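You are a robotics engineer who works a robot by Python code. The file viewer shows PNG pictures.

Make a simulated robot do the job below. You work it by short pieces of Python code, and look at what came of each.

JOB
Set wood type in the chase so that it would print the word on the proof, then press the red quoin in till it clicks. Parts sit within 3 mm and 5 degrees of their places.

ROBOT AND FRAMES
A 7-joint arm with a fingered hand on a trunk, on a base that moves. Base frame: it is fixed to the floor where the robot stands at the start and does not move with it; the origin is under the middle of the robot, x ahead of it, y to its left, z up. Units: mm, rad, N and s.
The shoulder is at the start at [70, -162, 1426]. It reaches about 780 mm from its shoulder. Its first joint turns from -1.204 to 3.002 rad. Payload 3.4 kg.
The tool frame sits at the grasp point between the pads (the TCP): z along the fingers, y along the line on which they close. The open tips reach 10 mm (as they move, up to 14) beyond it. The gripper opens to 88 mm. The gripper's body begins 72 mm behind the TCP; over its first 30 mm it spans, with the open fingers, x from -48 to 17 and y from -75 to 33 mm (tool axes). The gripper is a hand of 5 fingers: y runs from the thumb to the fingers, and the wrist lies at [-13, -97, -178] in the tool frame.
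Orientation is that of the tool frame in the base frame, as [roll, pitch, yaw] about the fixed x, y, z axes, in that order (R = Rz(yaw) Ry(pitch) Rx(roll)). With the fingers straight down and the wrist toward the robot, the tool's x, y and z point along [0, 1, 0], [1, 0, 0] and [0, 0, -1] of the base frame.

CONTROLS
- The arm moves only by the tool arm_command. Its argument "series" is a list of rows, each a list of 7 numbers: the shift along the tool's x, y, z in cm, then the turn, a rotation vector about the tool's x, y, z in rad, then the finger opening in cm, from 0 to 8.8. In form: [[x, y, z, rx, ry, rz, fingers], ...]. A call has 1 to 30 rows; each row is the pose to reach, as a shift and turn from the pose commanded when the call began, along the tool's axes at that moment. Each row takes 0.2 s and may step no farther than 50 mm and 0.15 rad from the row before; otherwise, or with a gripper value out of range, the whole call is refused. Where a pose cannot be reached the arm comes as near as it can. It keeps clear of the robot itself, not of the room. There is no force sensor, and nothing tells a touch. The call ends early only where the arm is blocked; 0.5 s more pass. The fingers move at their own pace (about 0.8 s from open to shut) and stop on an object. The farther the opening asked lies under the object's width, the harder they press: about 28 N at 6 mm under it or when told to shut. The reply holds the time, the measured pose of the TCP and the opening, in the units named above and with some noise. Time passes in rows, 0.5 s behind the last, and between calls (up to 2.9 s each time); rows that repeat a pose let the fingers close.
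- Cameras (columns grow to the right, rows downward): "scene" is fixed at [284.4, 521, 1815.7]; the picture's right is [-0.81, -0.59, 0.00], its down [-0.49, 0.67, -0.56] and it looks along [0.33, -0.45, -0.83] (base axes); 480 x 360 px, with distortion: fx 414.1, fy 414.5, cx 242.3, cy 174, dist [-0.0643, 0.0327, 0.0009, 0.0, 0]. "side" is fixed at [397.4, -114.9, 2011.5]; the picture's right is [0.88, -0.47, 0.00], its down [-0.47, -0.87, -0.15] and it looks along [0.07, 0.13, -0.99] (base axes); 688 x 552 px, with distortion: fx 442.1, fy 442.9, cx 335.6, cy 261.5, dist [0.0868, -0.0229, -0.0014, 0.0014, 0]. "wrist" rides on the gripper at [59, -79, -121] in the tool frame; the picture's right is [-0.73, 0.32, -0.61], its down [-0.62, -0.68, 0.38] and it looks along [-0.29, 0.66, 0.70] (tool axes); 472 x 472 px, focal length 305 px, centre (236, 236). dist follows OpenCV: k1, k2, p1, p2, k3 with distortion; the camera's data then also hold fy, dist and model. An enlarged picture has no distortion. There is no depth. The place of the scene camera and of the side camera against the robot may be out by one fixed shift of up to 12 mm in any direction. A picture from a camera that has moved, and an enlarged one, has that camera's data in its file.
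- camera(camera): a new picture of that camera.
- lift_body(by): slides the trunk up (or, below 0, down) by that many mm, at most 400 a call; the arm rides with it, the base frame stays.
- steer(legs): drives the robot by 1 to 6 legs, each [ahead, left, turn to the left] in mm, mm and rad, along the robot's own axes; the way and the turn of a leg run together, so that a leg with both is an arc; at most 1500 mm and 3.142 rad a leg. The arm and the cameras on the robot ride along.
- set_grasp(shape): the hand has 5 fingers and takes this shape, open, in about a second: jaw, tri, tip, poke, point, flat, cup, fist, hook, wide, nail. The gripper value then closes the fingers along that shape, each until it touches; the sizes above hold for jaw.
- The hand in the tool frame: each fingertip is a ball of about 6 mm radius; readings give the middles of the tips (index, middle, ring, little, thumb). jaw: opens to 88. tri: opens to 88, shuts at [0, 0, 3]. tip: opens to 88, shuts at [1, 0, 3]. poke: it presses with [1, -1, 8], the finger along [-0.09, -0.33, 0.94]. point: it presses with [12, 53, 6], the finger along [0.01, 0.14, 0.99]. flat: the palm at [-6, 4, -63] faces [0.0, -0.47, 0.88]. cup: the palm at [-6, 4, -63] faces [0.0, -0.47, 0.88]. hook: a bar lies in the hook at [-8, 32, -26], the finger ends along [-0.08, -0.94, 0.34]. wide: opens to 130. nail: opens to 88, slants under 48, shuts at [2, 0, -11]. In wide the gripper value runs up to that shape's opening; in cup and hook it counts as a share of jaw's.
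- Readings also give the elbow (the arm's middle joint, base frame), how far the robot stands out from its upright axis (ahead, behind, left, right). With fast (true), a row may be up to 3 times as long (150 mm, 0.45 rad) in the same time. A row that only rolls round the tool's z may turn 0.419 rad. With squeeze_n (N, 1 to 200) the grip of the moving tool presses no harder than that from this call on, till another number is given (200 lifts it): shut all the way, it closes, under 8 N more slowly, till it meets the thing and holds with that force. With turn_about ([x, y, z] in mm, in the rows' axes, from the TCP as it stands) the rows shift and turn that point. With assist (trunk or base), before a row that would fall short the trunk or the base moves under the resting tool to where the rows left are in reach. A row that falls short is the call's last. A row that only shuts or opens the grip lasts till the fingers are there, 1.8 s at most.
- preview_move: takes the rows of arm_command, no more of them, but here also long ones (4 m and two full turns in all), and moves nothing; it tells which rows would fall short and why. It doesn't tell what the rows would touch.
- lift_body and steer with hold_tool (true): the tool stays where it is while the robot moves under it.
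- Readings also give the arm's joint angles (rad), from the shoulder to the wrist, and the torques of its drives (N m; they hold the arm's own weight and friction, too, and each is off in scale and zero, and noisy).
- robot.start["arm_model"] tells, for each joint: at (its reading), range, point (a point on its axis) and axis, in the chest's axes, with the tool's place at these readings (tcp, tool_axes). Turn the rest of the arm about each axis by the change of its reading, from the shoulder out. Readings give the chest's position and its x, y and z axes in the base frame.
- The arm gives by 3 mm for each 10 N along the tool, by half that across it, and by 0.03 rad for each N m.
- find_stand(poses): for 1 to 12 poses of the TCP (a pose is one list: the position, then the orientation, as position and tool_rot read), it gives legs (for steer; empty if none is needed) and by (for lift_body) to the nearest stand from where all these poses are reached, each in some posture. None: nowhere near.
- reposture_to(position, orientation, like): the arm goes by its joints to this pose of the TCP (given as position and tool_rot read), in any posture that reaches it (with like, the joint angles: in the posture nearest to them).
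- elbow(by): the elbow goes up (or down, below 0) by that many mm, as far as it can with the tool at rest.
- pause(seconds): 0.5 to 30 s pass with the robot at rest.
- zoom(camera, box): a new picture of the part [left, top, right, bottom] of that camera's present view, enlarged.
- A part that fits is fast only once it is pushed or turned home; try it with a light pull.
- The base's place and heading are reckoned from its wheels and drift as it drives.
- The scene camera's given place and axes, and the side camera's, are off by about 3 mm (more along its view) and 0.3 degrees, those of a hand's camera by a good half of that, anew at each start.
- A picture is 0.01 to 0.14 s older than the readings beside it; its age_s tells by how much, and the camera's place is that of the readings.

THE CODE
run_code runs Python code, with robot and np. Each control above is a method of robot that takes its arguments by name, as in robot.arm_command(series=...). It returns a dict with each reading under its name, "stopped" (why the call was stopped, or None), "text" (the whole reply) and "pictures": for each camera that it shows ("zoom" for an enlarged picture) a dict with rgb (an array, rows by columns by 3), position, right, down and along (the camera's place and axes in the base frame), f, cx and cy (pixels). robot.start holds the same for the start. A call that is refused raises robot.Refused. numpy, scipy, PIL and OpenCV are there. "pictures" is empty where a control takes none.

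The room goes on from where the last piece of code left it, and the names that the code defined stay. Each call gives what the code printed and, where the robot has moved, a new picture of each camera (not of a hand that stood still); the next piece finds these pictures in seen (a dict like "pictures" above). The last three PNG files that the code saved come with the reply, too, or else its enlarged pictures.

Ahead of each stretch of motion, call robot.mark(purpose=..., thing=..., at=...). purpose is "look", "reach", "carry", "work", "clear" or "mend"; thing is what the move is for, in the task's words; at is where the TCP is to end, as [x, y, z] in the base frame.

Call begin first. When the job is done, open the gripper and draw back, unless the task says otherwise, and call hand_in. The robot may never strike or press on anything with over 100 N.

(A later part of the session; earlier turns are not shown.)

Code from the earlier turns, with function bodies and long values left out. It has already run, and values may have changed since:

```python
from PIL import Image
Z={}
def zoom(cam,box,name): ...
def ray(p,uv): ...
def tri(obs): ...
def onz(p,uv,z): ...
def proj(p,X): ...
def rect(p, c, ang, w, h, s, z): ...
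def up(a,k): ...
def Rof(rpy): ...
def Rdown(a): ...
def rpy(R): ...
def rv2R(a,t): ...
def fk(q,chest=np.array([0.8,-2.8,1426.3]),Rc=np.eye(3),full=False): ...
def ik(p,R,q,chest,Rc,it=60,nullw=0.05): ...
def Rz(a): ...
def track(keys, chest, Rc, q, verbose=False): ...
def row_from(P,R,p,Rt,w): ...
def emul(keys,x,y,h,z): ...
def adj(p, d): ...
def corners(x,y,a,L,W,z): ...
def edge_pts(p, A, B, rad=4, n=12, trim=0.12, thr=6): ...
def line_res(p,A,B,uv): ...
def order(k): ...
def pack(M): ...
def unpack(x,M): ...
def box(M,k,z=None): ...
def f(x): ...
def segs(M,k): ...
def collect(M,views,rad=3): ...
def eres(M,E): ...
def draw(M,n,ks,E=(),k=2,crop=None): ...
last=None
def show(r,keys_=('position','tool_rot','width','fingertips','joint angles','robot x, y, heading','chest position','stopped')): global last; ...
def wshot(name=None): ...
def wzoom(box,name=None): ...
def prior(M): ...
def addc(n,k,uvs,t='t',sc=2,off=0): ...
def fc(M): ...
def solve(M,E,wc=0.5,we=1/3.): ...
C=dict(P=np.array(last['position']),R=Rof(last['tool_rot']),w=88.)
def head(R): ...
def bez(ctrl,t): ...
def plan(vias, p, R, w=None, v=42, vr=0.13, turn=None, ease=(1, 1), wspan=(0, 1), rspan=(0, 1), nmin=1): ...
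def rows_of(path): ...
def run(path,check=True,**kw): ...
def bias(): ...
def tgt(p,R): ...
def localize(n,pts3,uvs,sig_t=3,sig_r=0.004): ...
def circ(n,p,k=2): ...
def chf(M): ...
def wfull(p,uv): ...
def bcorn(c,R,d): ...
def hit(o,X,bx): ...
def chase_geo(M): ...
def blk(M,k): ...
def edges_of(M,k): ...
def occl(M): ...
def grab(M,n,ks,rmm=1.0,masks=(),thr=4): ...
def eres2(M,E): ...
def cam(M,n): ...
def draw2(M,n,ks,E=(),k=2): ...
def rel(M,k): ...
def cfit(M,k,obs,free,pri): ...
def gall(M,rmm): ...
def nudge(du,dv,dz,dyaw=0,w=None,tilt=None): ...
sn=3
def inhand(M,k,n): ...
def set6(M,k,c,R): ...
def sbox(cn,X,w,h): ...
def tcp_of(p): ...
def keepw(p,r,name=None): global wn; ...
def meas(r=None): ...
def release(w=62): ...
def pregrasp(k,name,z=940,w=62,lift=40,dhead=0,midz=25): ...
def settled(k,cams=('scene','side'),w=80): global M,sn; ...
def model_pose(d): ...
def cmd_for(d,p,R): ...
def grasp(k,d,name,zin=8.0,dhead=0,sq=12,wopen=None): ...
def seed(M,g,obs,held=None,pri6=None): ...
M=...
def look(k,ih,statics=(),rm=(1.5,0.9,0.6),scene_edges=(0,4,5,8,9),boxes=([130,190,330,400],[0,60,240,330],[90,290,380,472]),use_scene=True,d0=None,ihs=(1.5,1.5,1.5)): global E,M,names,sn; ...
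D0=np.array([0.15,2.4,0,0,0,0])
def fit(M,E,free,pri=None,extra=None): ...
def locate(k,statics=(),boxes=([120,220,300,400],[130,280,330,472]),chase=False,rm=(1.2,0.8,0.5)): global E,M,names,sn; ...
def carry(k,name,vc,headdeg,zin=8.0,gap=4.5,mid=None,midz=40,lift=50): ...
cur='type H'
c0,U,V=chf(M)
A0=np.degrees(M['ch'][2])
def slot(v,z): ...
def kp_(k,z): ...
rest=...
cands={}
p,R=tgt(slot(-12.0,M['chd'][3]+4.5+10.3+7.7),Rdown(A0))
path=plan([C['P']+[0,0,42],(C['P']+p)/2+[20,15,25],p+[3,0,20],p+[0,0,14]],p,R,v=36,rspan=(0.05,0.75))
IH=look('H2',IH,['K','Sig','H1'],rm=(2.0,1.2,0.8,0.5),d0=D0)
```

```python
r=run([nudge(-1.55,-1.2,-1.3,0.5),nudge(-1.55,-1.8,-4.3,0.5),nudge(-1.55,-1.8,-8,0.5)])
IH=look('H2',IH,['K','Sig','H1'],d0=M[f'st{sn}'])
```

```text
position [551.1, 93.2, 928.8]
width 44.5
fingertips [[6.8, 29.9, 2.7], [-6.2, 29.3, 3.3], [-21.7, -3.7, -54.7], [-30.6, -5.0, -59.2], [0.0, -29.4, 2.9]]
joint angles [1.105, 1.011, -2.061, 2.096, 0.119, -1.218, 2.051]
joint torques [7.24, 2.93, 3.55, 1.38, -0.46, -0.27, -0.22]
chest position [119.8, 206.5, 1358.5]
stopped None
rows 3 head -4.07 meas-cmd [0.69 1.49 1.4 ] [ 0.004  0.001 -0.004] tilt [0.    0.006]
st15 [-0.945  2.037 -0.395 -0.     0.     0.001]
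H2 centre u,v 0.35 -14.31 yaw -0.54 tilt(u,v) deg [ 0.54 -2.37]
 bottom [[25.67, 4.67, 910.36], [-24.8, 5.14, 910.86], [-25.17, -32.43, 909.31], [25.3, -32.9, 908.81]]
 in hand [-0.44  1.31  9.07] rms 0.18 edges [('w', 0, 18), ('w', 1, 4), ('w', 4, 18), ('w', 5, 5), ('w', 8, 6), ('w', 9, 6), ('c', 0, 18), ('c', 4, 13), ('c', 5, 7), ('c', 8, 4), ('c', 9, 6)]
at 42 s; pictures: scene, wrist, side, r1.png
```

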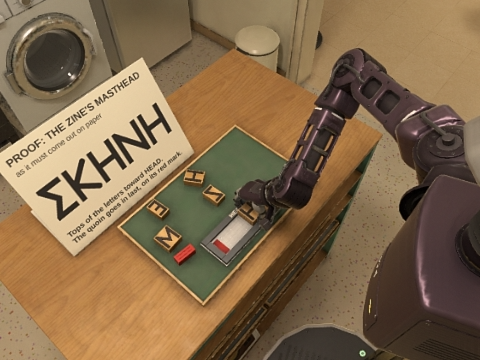

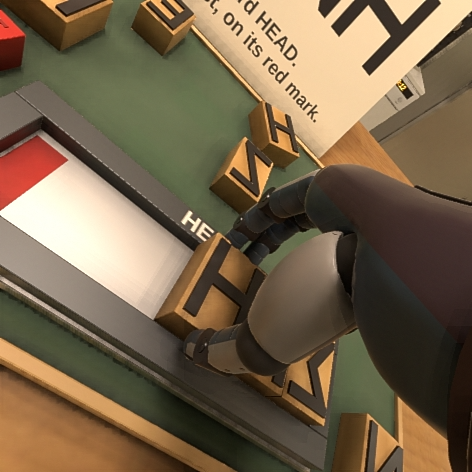

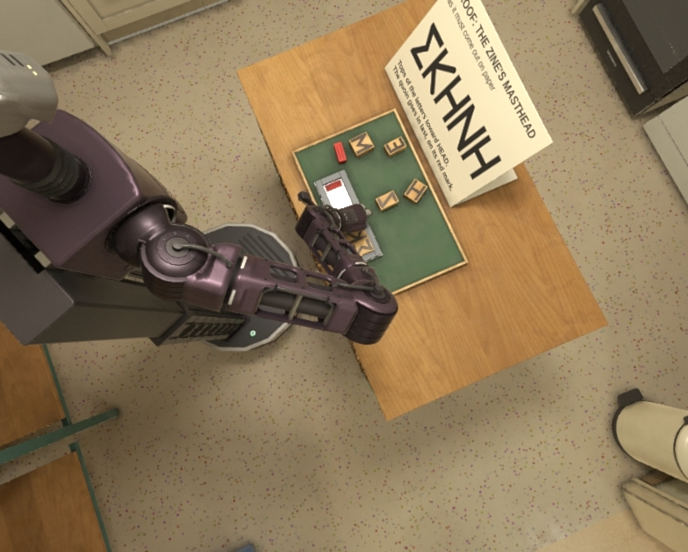

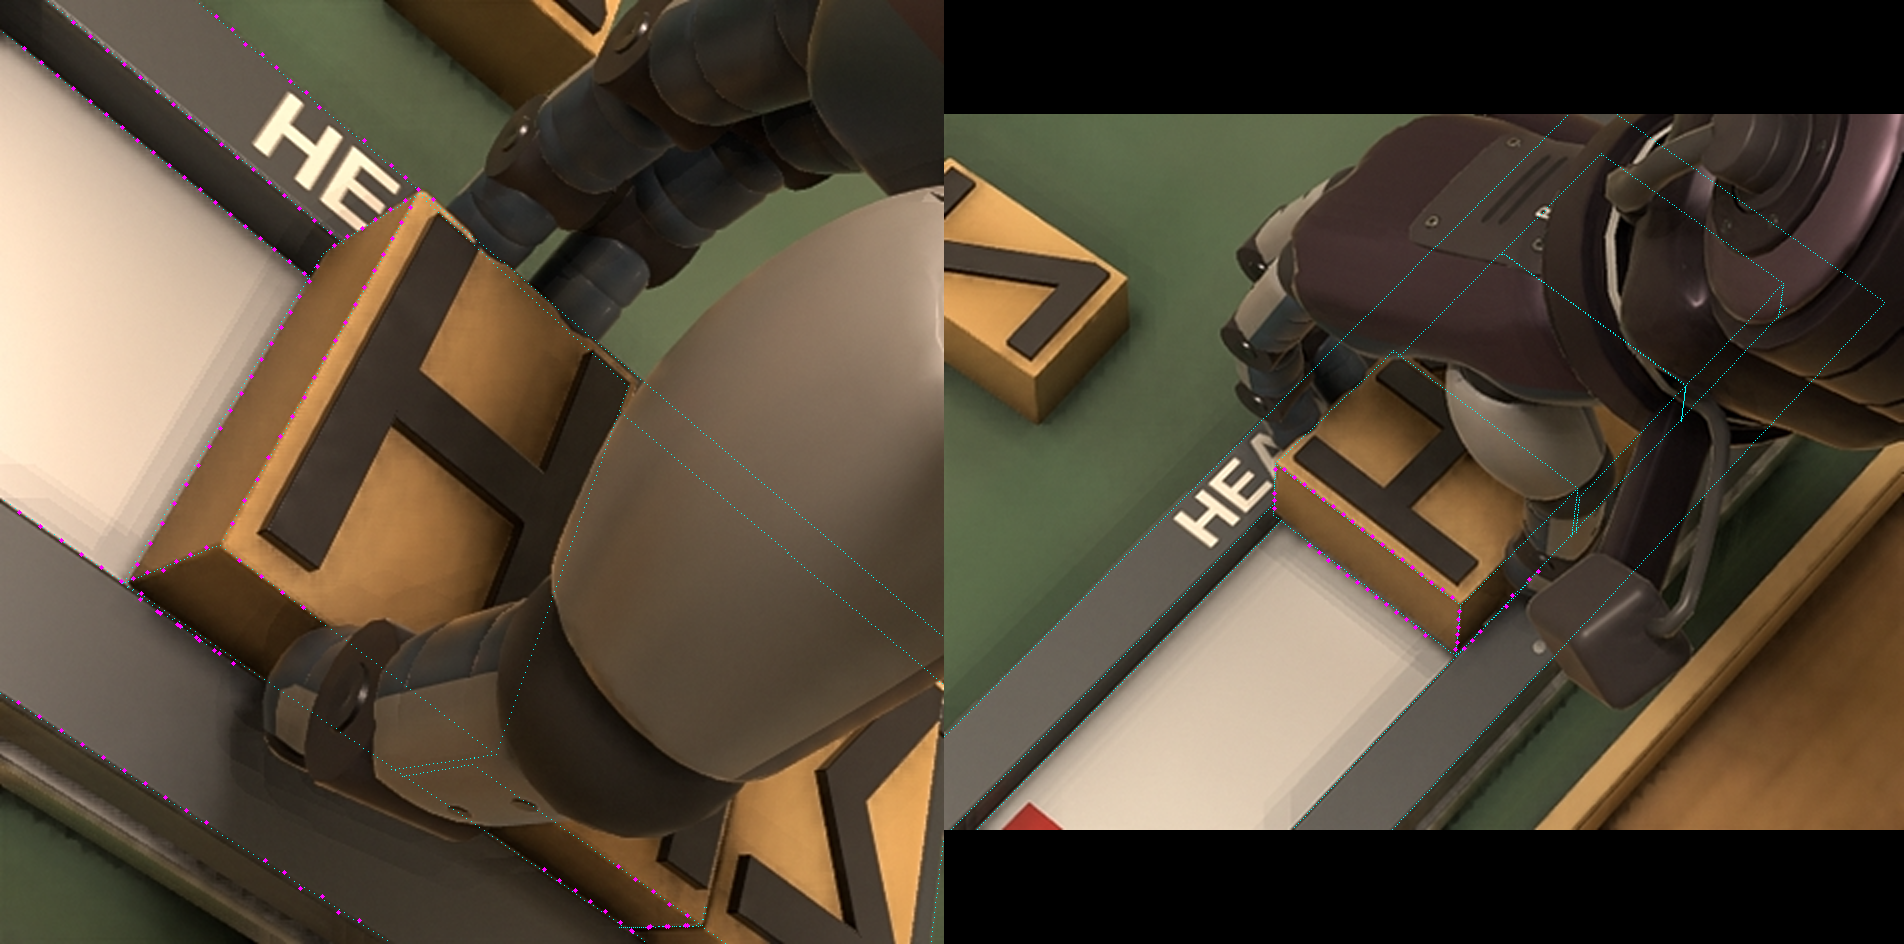

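```python
def pregrasp(k,name,z=940,w=62,lift=40,dhead=0,midz=25,rspan=(0.1,0.95),mo=(0,0)):
    x,y,a,_=M[k];goal=np.array([x,y,z])-D0[:3];robot.mark(purpose='reach',thing=name,at=[goal[0],goal[1],914])
    p,R=tgt(goal,Rdown(np.degrees(a)+dhead))
    return plan([C['P']+[0,0,lift],(C['P']+p)/2+[mo[0],mo[1],midz],p+[0,0,12]],p,R,w,v=40,rspan=rspan)
r=run([nudge(-0.2,-0.5,-2.6,0.4),nudge(-0.2,-0.8,-5,0.4)])
v=M['H2_6'].copy();v[:3]+=-0.8*V;M['H2_6']=v
release()
path=pregrasp('N','type N',lift=42,w=60)
r=run(path)
if r:
    d=locate('N',[],boxes=([120,220,300,400],[0,0,240,240]),chase=True)
    settled('H2',('scene',))
    a=wzoom([100,300,280,472]);Image.fromarray(up(Z[a]['rgb'],2)).save('r3.png')
```

```text
position [551.4, 92.1, 923.9]
width 44.5
fingertips [[7.0, 29.0, 4.1], [-6.2, 29.3, 3.3], [-21.7, -3.7, -54.7], [-30.6, -5.0, -59.2], [0.0, -29.4, 2.9]]
joint angles [1.094, 1.007, -2.065, 2.08, 0.103, -1.201, 2.049]
joint torques [7.81, 2.77, 3.84, 1.2, -0.55, -0.22, -0.17]
chest position [119.8, 206.5, 1358.5]
stopped None
rows 2 head -3.45 meas-cmd [0.98 3.16 1.27] [ 0.001 -0.001  0.   ] tilt [0.002 0.003]
position [551.5, 92.4, 924.1]
width 64.0
fingertips [[7.3, 37.7, 3.5], [-6.9, 37.9, 3.1], [-20.9, -5.6, -50.8], [-30.4, -6.8, -54.5], [0.8, -37.8, 2.3]]
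joint angles [1.094, 1.007, -2.065, 2.08, 0.103, -1.201, 2.049]
joint torques [7.73, 3.2, 3.52, 1.45, -0.49, -0.21, -0.22]
chest position [119.8, 206.5, 1358.5]
stopped None
rows 1 head -3.42 meas-cmd [1.15 3.38 1.45] [ 0.002 -0.001  0.001] tilt [0.002 0.003]
position [514.2, -65.5, 939.2]
width 61.3
fingertips [[6.3, 35.7, 4.4], [-7.1, 36.8, 2.6], [-20.5, -6.4, -47.2], [-29.8, -6.9, -52.3], [0.5, -36.7, 1.7]]
joint angles [1.079, 1.482, -2.142, 2.122, -0.084, -0.908, 2.068]
joint torques [3.97, 4.32, 3.37, 1.1, -0.4, -0.27, -0.18]
chest position [118.3, 206.8, 1356.7]
stopped None
rows 7 head -10.56 meas-cmd [-0.32  1.86  1.79] [ 0.001 -0.001 -0.002] tilt [-0.    -0.001]
st16 [ 0.559  0.681 -1.081 -0.     0.003 -0.002] rms 0.16
H2 centre u,v 0.24 -14.78 yaw 0.46 tilt(u,v) deg [-0.03  0.05]
 bottom [[25.34, 4.21, 903.64], [-25.14, 3.8, 903.61], [-24.84, -33.79, 903.64], [25.64, -33.39, 903.67]]
at 46 s; pictures: scene, wrist, side, r1.png, r2.png, r3.png
```

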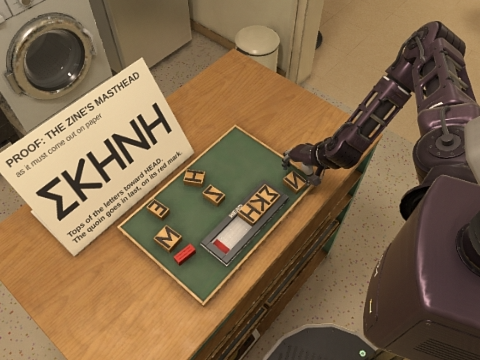

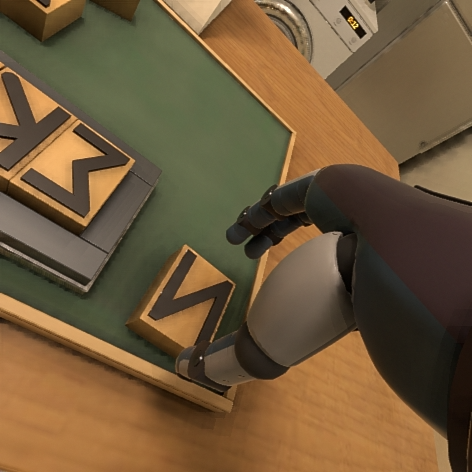

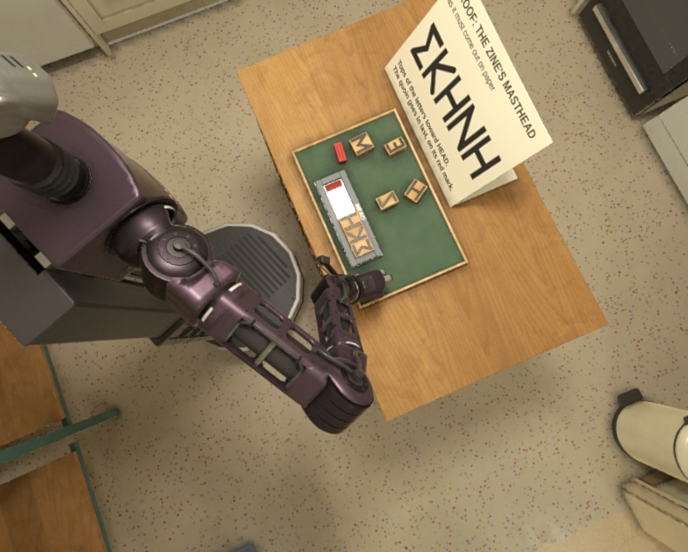

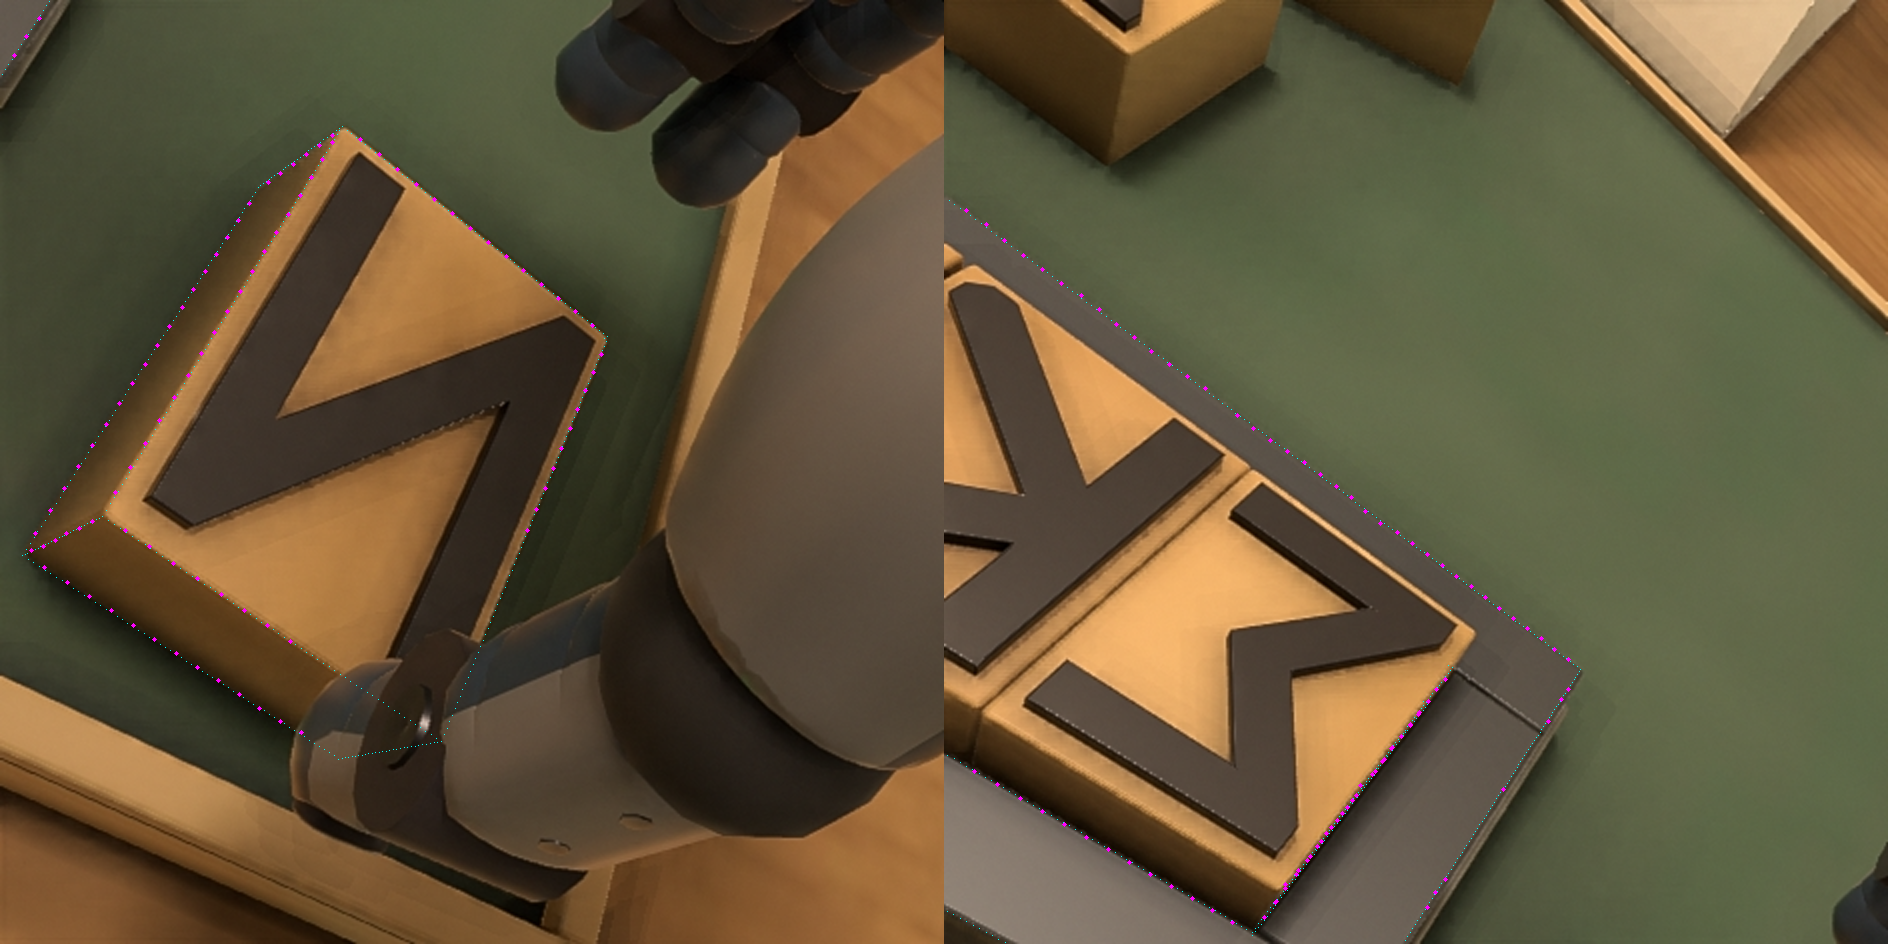

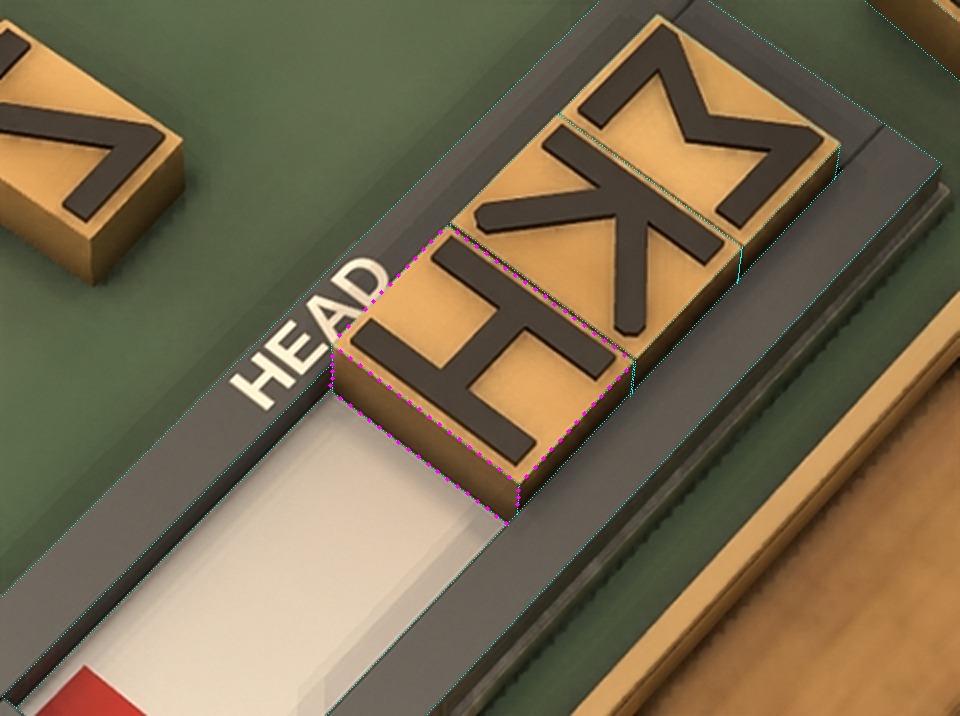

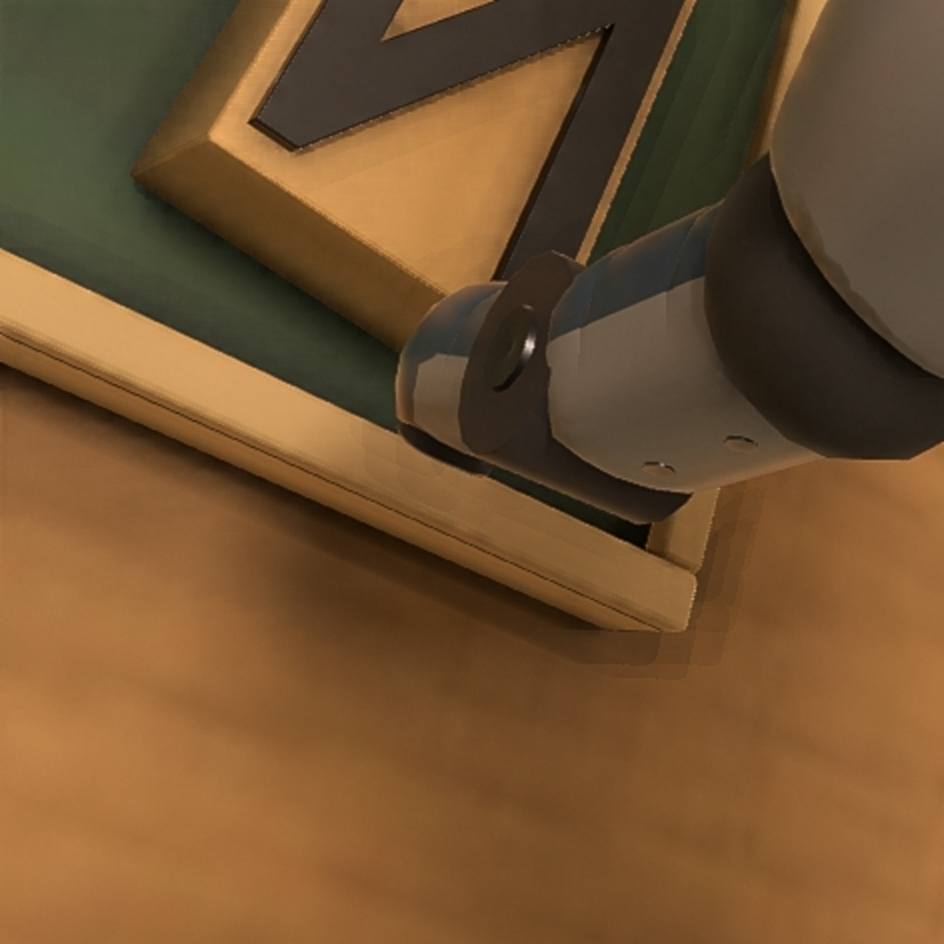

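```python
Z[a]['stop']=names[0] and Z[names[0]]['stop']
X,e=tri([(cam(M,a),np.array([686,630])/2),(cam(M,'c3'),(470,209))]);print(X,e)
X,e=tri([(cam(M,a),np.array([686,630])/2),(cam(M,'s3'),(149,528))]);print(X,e)
print([onz(cam(M,a),np.array(u)/2,X[2]) for u in[(0,247),(395,430),(0,327)]])
print(inhand(M,'N',names[0])[0],blk(M,'N')[0])
```

```text
[ 471.64  -109.343  900.141] [np.float64(0.5375309115954273), np.float64(0.5375309115954048)]
[ 470.849 -108.934  899.944] [np.float64(0.5091850639780204), np.float64(0.5091850639778897)]
[array([483.623, -25.135, 899.944]), array([480.32 , -68.733, 899.944]), array([477.366, -28.089, 899.944])]
[ 3.453  0.539 33.243] [515.749 -59.233 906.01 ]
at 46 s; pictures: none, as the robot has not moved
```

```python
cur='type N'
IH=grasp('N',d,cur,zin=7.8)
a=wzoom([130,190,330,400]);Image.fromarray(up(Z[a]['rgb'],2)).save('r3.png')
assert 42<last['width']<49
def carry2(vc,lift=55,mo=(0,0,35),rspan=(0.1,0.8),zin=7.8,v=36,top=22):
    robot.mark(purpose='carry',thing=cur,at=list(slot(vc-3,924)))
    p,R=tgt(slot(vc,M['chd'][3]+4.5+10.3+zin),Rdown(A0))
    path=plan([C['P']+[0,0,lift],(C['P']+p)/2+mo,p+[0,0,top],p+[0,0,top-6]],p,R,v=v,rspan=rspan)
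    print([(q[0]-p).round().tolist() for q in path]);return path
r=run(carry2(27.9))
IH=look('N',IH,['K','H2','H1','Q'],rm=(2.0,1.2,0.8,0.5),d0=np.array([-0.4,1.8,-0.3,0,0,0]))
```

```text
position [515.7, -61.0, 913.9]
width 48.6
fingertips [[7.4, 28.7, 2.7], [-7.0, 27.7, 4.1], [-20.5, -6.4, -47.2], [-29.8, -6.9, -52.3], [-0.7, -32.4, 2.7]]
joint angles [1.019, 1.398, -2.147, 2.042, -0.143, -0.904, 2.159]
joint torques [4.55, 5.65, 2.54, 0.99, -0.39, -0.28, -0.17]
chest position [118.3, 206.8, 1356.7]
stopped None
rows 5 head -10.1 meas-cmd [-0.04  1.93  2.26] [0.    0.004 0.001] tilt [-0.001  0.001]
[[-40.0, -193.0, -8.0], [-36.0, -177.0, 18.0], [-30.0, -146.0, 27.0], [-23.0, -114.0, 27.0], [-17.0, -82.0, 25.0], [-10.0, -50.0, 23.0], [-4.0, -19.0, 21.0], [-0.0, -0.0, 10.0], [0.0, 0.0, 0.0]]
position [555.9, 132.8, 937.0]
width 44.5
fingertips [[8.8, 28.5, 2.5], [-7.3, 28.2, 2.8], [-20.6, -5.2, -53.4], [-31.5, -5.3, -59.4], [0.8, -30.2, 2.3]]
joint angles [1.052, 0.909, -1.944, 2.086, 0.178, -1.328, 2.009]
joint torques [7.59, 2.47, 3.66, 1.52, -0.53, -0.21, -0.09]
chest position [120.0, 206.5, 1360.8]
stopped None
rows 9 head -4.55 meas-cmd [ 1.35 -0.24  3.83] [-0.001 -0.003 -0.001] tilt [ 0.007 -0.001]
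st18 [-0.393  2.355 -0.154 -0.001  0.005  0.001]
N centre u,v 0.68 24.43 yaw -0.82 tilt(u,v) deg [-0.42  0.61]
 bottom [[26.29, 44.34, 919.42], [-24.18, 45.06, 919.04], [-24.77, 4.31, 919.47], [25.7, 3.59, 919.85]]
 in hand [-1.31 -0.35  8.48] rms 0.15 edges [('w', 0, 18), ('w', 1, 4), ('w', 3, 3), ('w', 4, 18), ('w', 5, 6), ('w', 8, 5), ('w', 9, 6), ('c', 0, 18), ('c', 4, 11), ('c', 5, 10), ('c', 8, 6), ('c', 9, 6)]
at 51 s; pictures: scene, wrist, side, r3.png, r1.png
```

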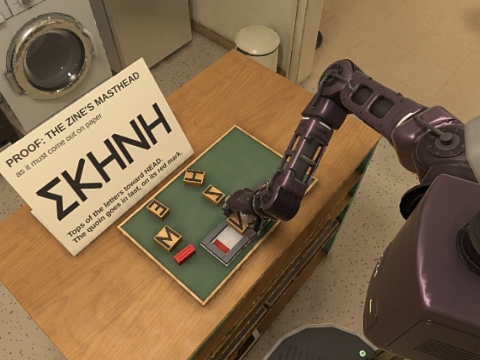

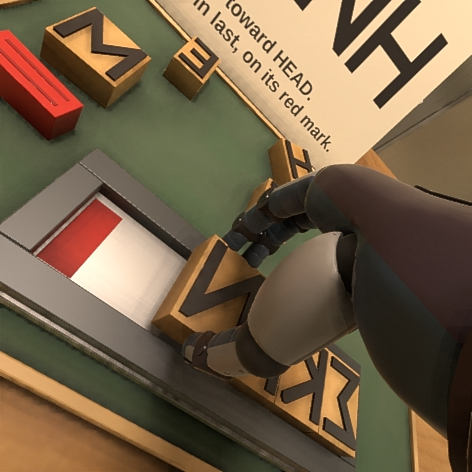

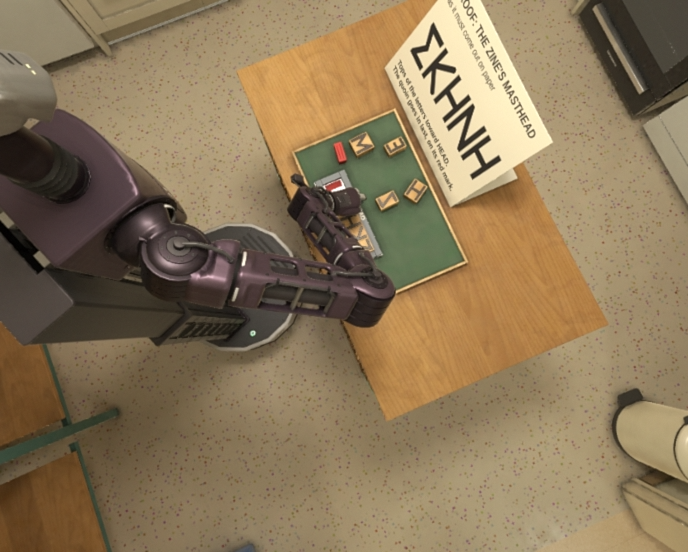

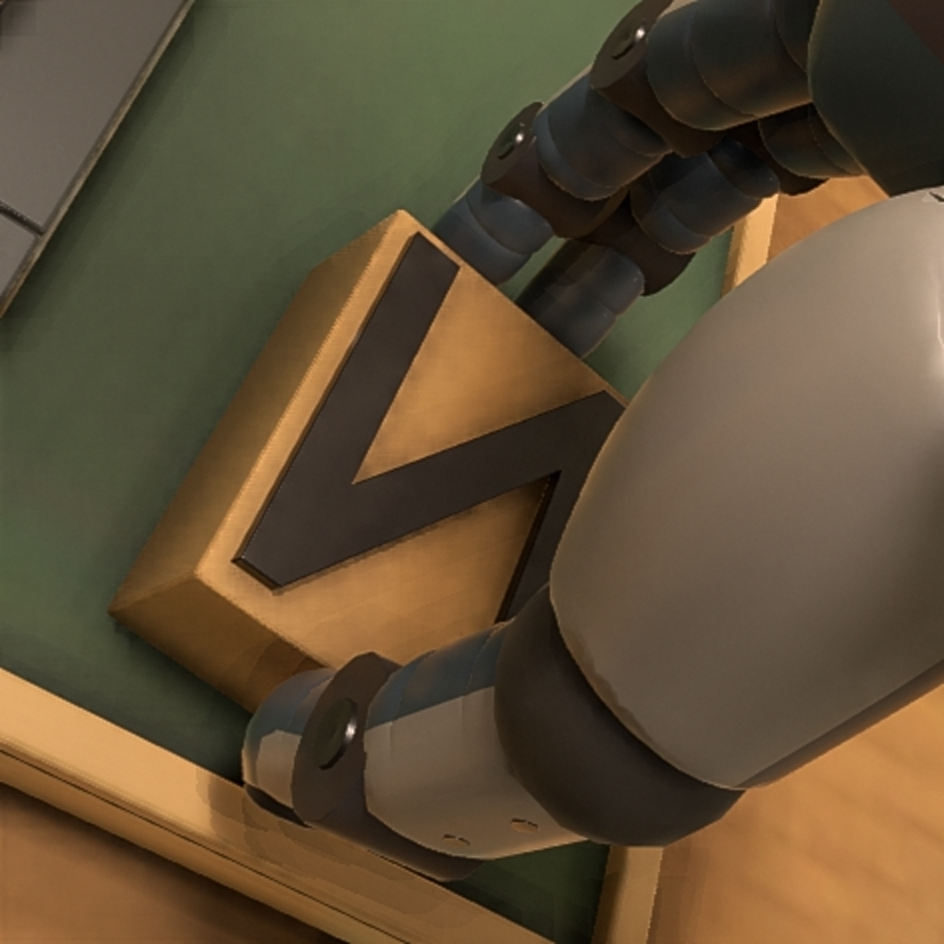

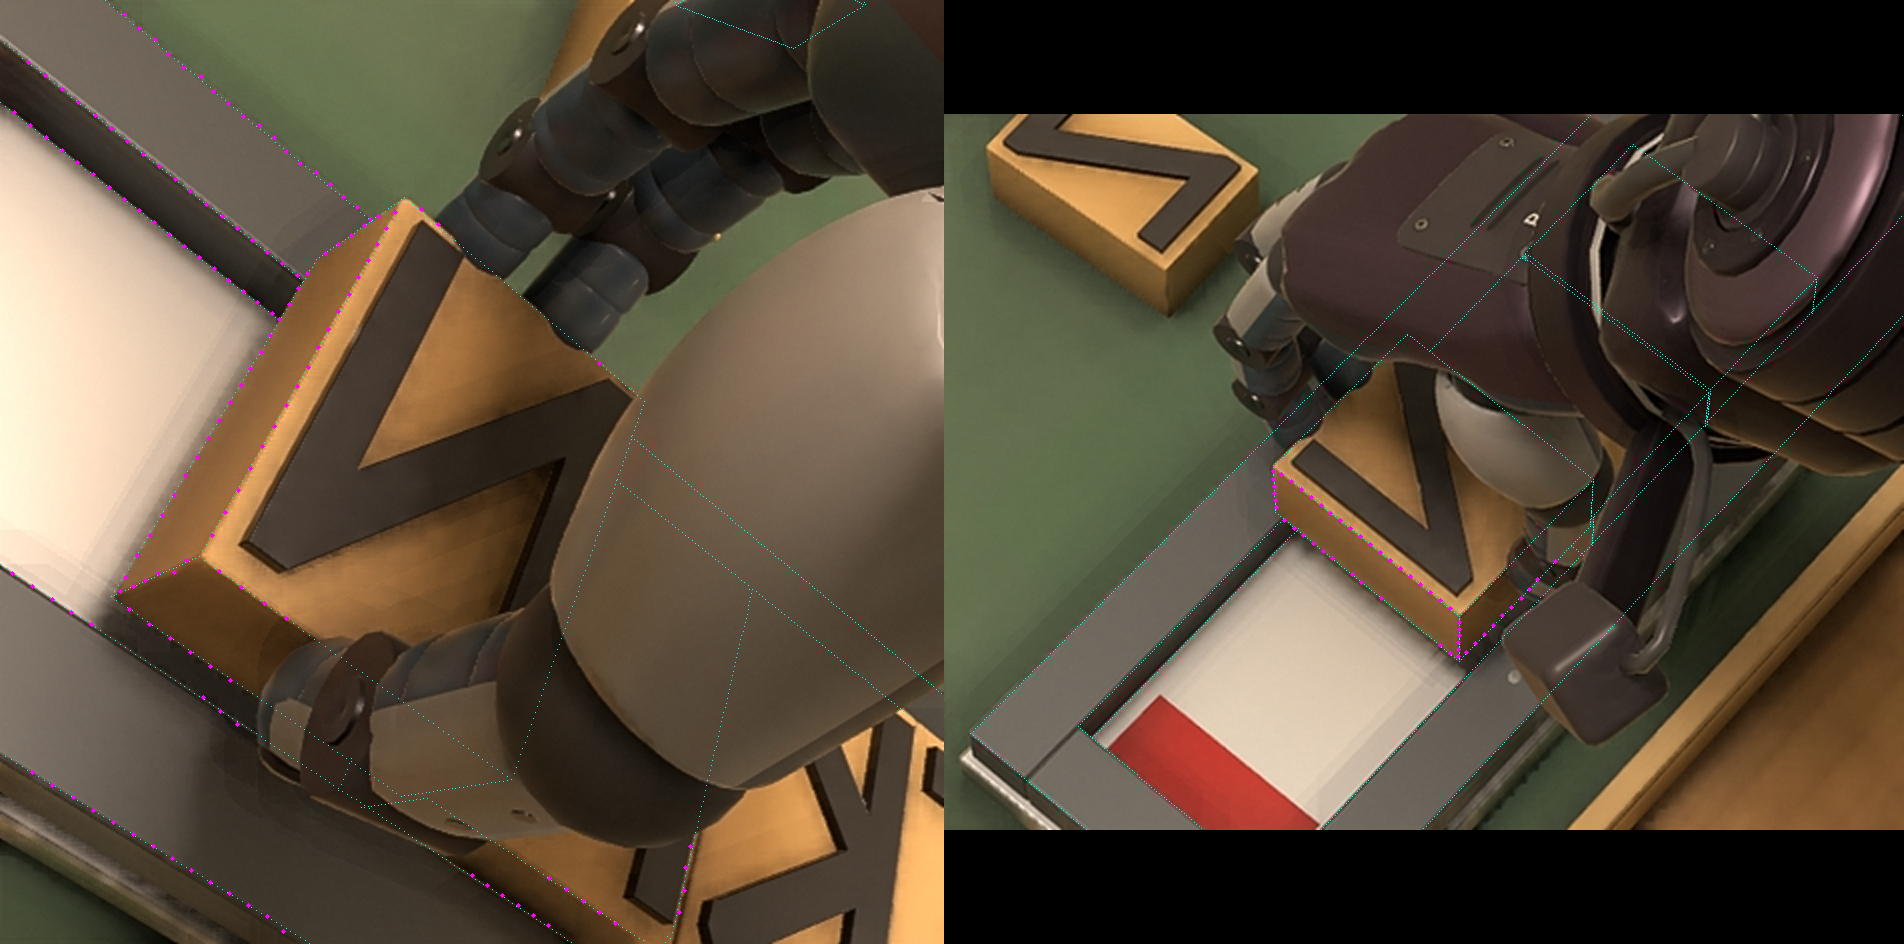

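```python
r=run([nudge(-0.55,1.2,-1.3,0.9),nudge(-0.55,1.2,-4.6,0.9),nudge(-0.55,1.2,-8.5,0.9)])
IH=look('N',IH,['K','H2','H1','Q'],d0=M[f'st{sn}'])
```

```text
position [555.3, 134.5, 927.2]
width 44.2
fingertips [[8.8, 28.5, 2.5], [-7.3, 28.2, 2.8], [-20.6, -5.2, -53.4], [-31.5, -5.3, -59.4], [0.8, -30.2, 2.3]]
joint angles [1.059, 0.888, -1.979, 2.058, 0.162, -1.307, 2.032]
joint torques [7.83, 3.03, 3.58, 1.98, -0.51, -0.21, -0.17]
chest position [119.0, 207.9, 1358.8]
stopped None
rows 3 head -3.74 meas-cmd [ 0.61 -0.15  1.72] [ 0.001 -0.006 -0.002] tilt [0.009 0.   ]
st19 [ 0.377  3.52  -0.252  0.004  0.009  0.001]
N centre u,v 0.04 26.62 yaw 0.06 tilt(u,v) deg [-0.45  0.79]
 bottom [[25.34, 46.88, 908.43], [-25.13, 46.83, 908.03], [-25.09, 6.07, 908.59], [25.38, 6.12, 908.99]]
 in hand [-1.62 -0.38  8.71] rms 0.17 edges [('w', 0, 9), ('w', 1, 4), ('w', 4, 18), ('w', 8, 5), ('w', 9, 5)]
at 52 s; pictures: scene, wrist, side, r1.png
```

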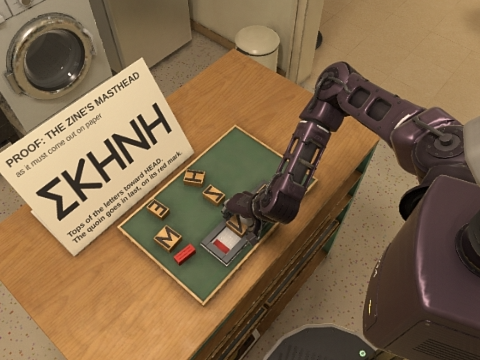

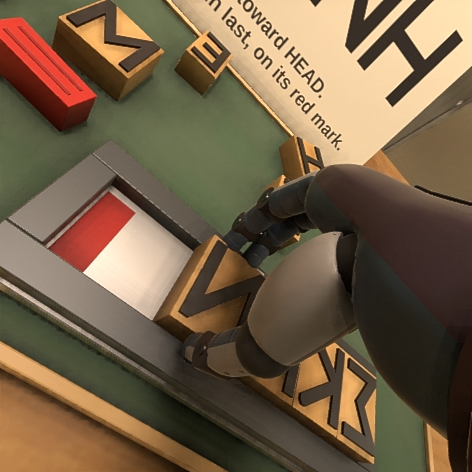

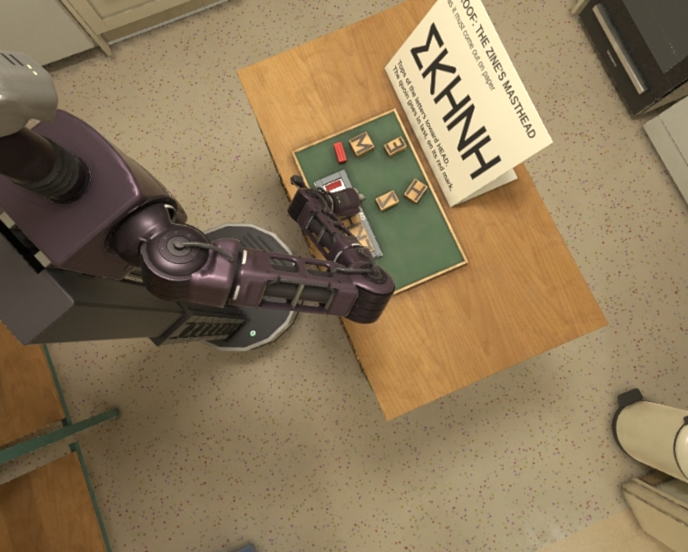

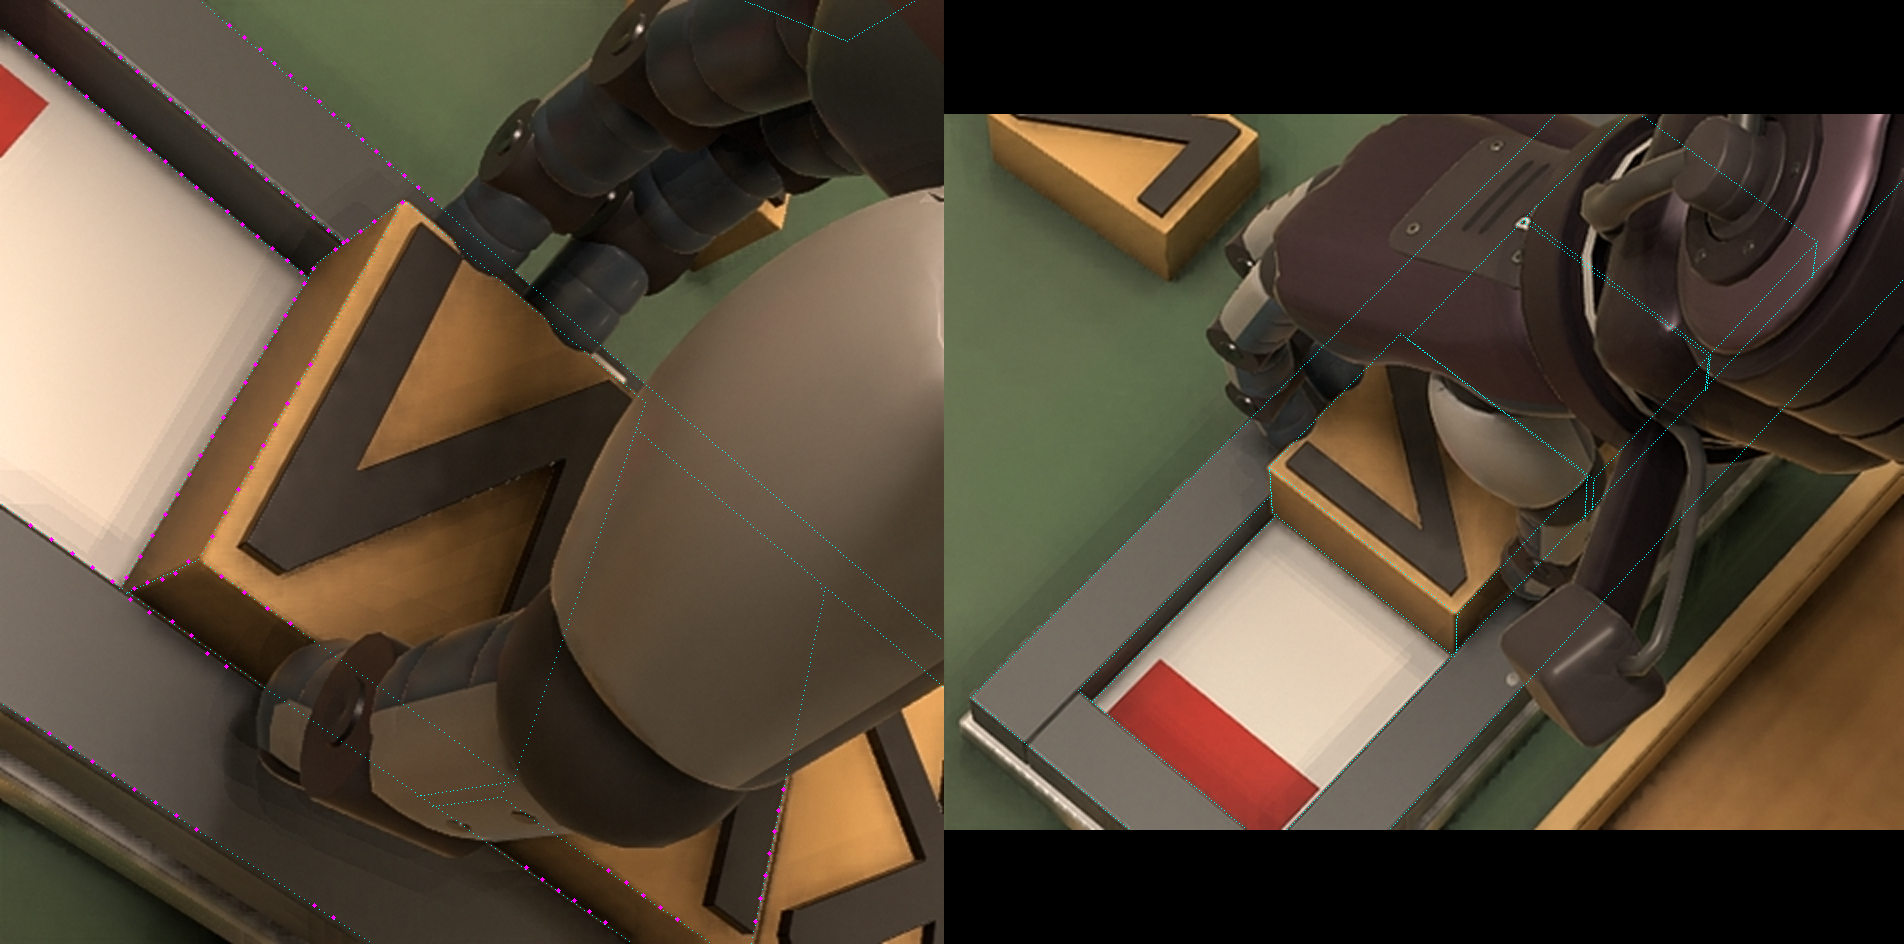

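```python
r=run([nudge(0,-1.3,-1.8),nudge(0,-2.3,-3.4)])
v=M['N_6'].copy();v[:3]+=-2.1*V;M['N_6']=v
release()
path=pregrasp('H1','type H',lift=42,w=62,midz=25)
rest2=rest[6:]
print(robot.preview_move(series=rows_of(path+rest2))['text'][:150])
r=run(path)
if r:
    d=locate('H1',[],boxes=([120,220,300,400],[60,150,320,410]))
    settled('N',('scene',))
```

```text
position [554.3, 132.6, 923.9]
width 44.1
fingertips [[8.8, 28.5, 2.5], [-7.3, 28.2, 2.8], [-20.6, -5.2, -53.4], [-31.5, -5.3, -59.4], [0.8, -30.2, 2.3]]
joint angles [1.052, 0.894, -1.979, 2.056, 0.152, -1.3, 2.033]
joint torques [7.35, 3.49, 3.07, 1.21, -0.25, -0.11, -0.18]
chest position [119.3, 207.9, 1358.9]
stopped None
rows 2 head -3.75 meas-cmd [-0.75  1.75  2.38] [ 0.002 -0.005 -0.002] tilt [0.008 0.001]
position [553.3, 131.8, 925.6]
width 62.2
fingertips [[8.4, 36.9, 2.7], [-7.5, 37.9, 3.0], [-20.9, -5.2, -46.7], [-31.2, -6.6, -54.1], [-0.7, -37.9, 2.1]]
joint angles [1.052, 0.894, -1.981, 2.056, 0.154, -1.3, 2.033]
joint torques [8.96, 3.01, 3.85, 1.27, -0.49, -0.28, -0.14]
chest position [118.8, 207.9, 1358.8]
stopped None
rows 1 head -3.86 meas-cmd [-0.77  1.47  2.3 ] [ 0.    -0.001 -0.004] tilt [ 0.005 -0.   ]
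every row is in reach
fingertips at the last pose, as now bent (base frame): [[598.0, 207.0, 918.0], [597.0, 192.0, 918.0], [553.0, 181.0, 968.0], [55
position [740.2, 84.9, 937.6]
width 62.2
fingertips [[8.4, 36.9, 2.7], [-7.5, 37.9, 3.0], [-20.9, -5.2, -46.7], [-29.9, -7.1, -52.4], [-0.7, -37.9, 2.1]]
joint angles [1.429, 0.787, -2.332, 1.26, 0.794, -0.157, 1.148]
joint torques [11.78, 1.95, 4.18, -1.47, -0.2, 0.11, -0.18]
chest position [118.6, 207.2, 1359.4]
stopped None
rows 8 head 27.67 meas-cmd [0.41 0.86 1.24] [ 0.001 -0.002  0.002] tilt [0.001 0.   ]
st20 [ 0.263  1.623 -1.078 -0.     0.001  0.003] rms 0.09
N centre u,v -0.27 24.04 yaw 0.14 tilt(u,v) deg [-0.08  0.05]
 bottom [[24.93, 44.48, 903.6], [-25.55, 44.35, 903.53], [-25.45, 3.59, 903.56], [25.03, 3.71, 903.63]]
at 57 s; pictures: scene, wrist, side, r1.png, r2.png
```

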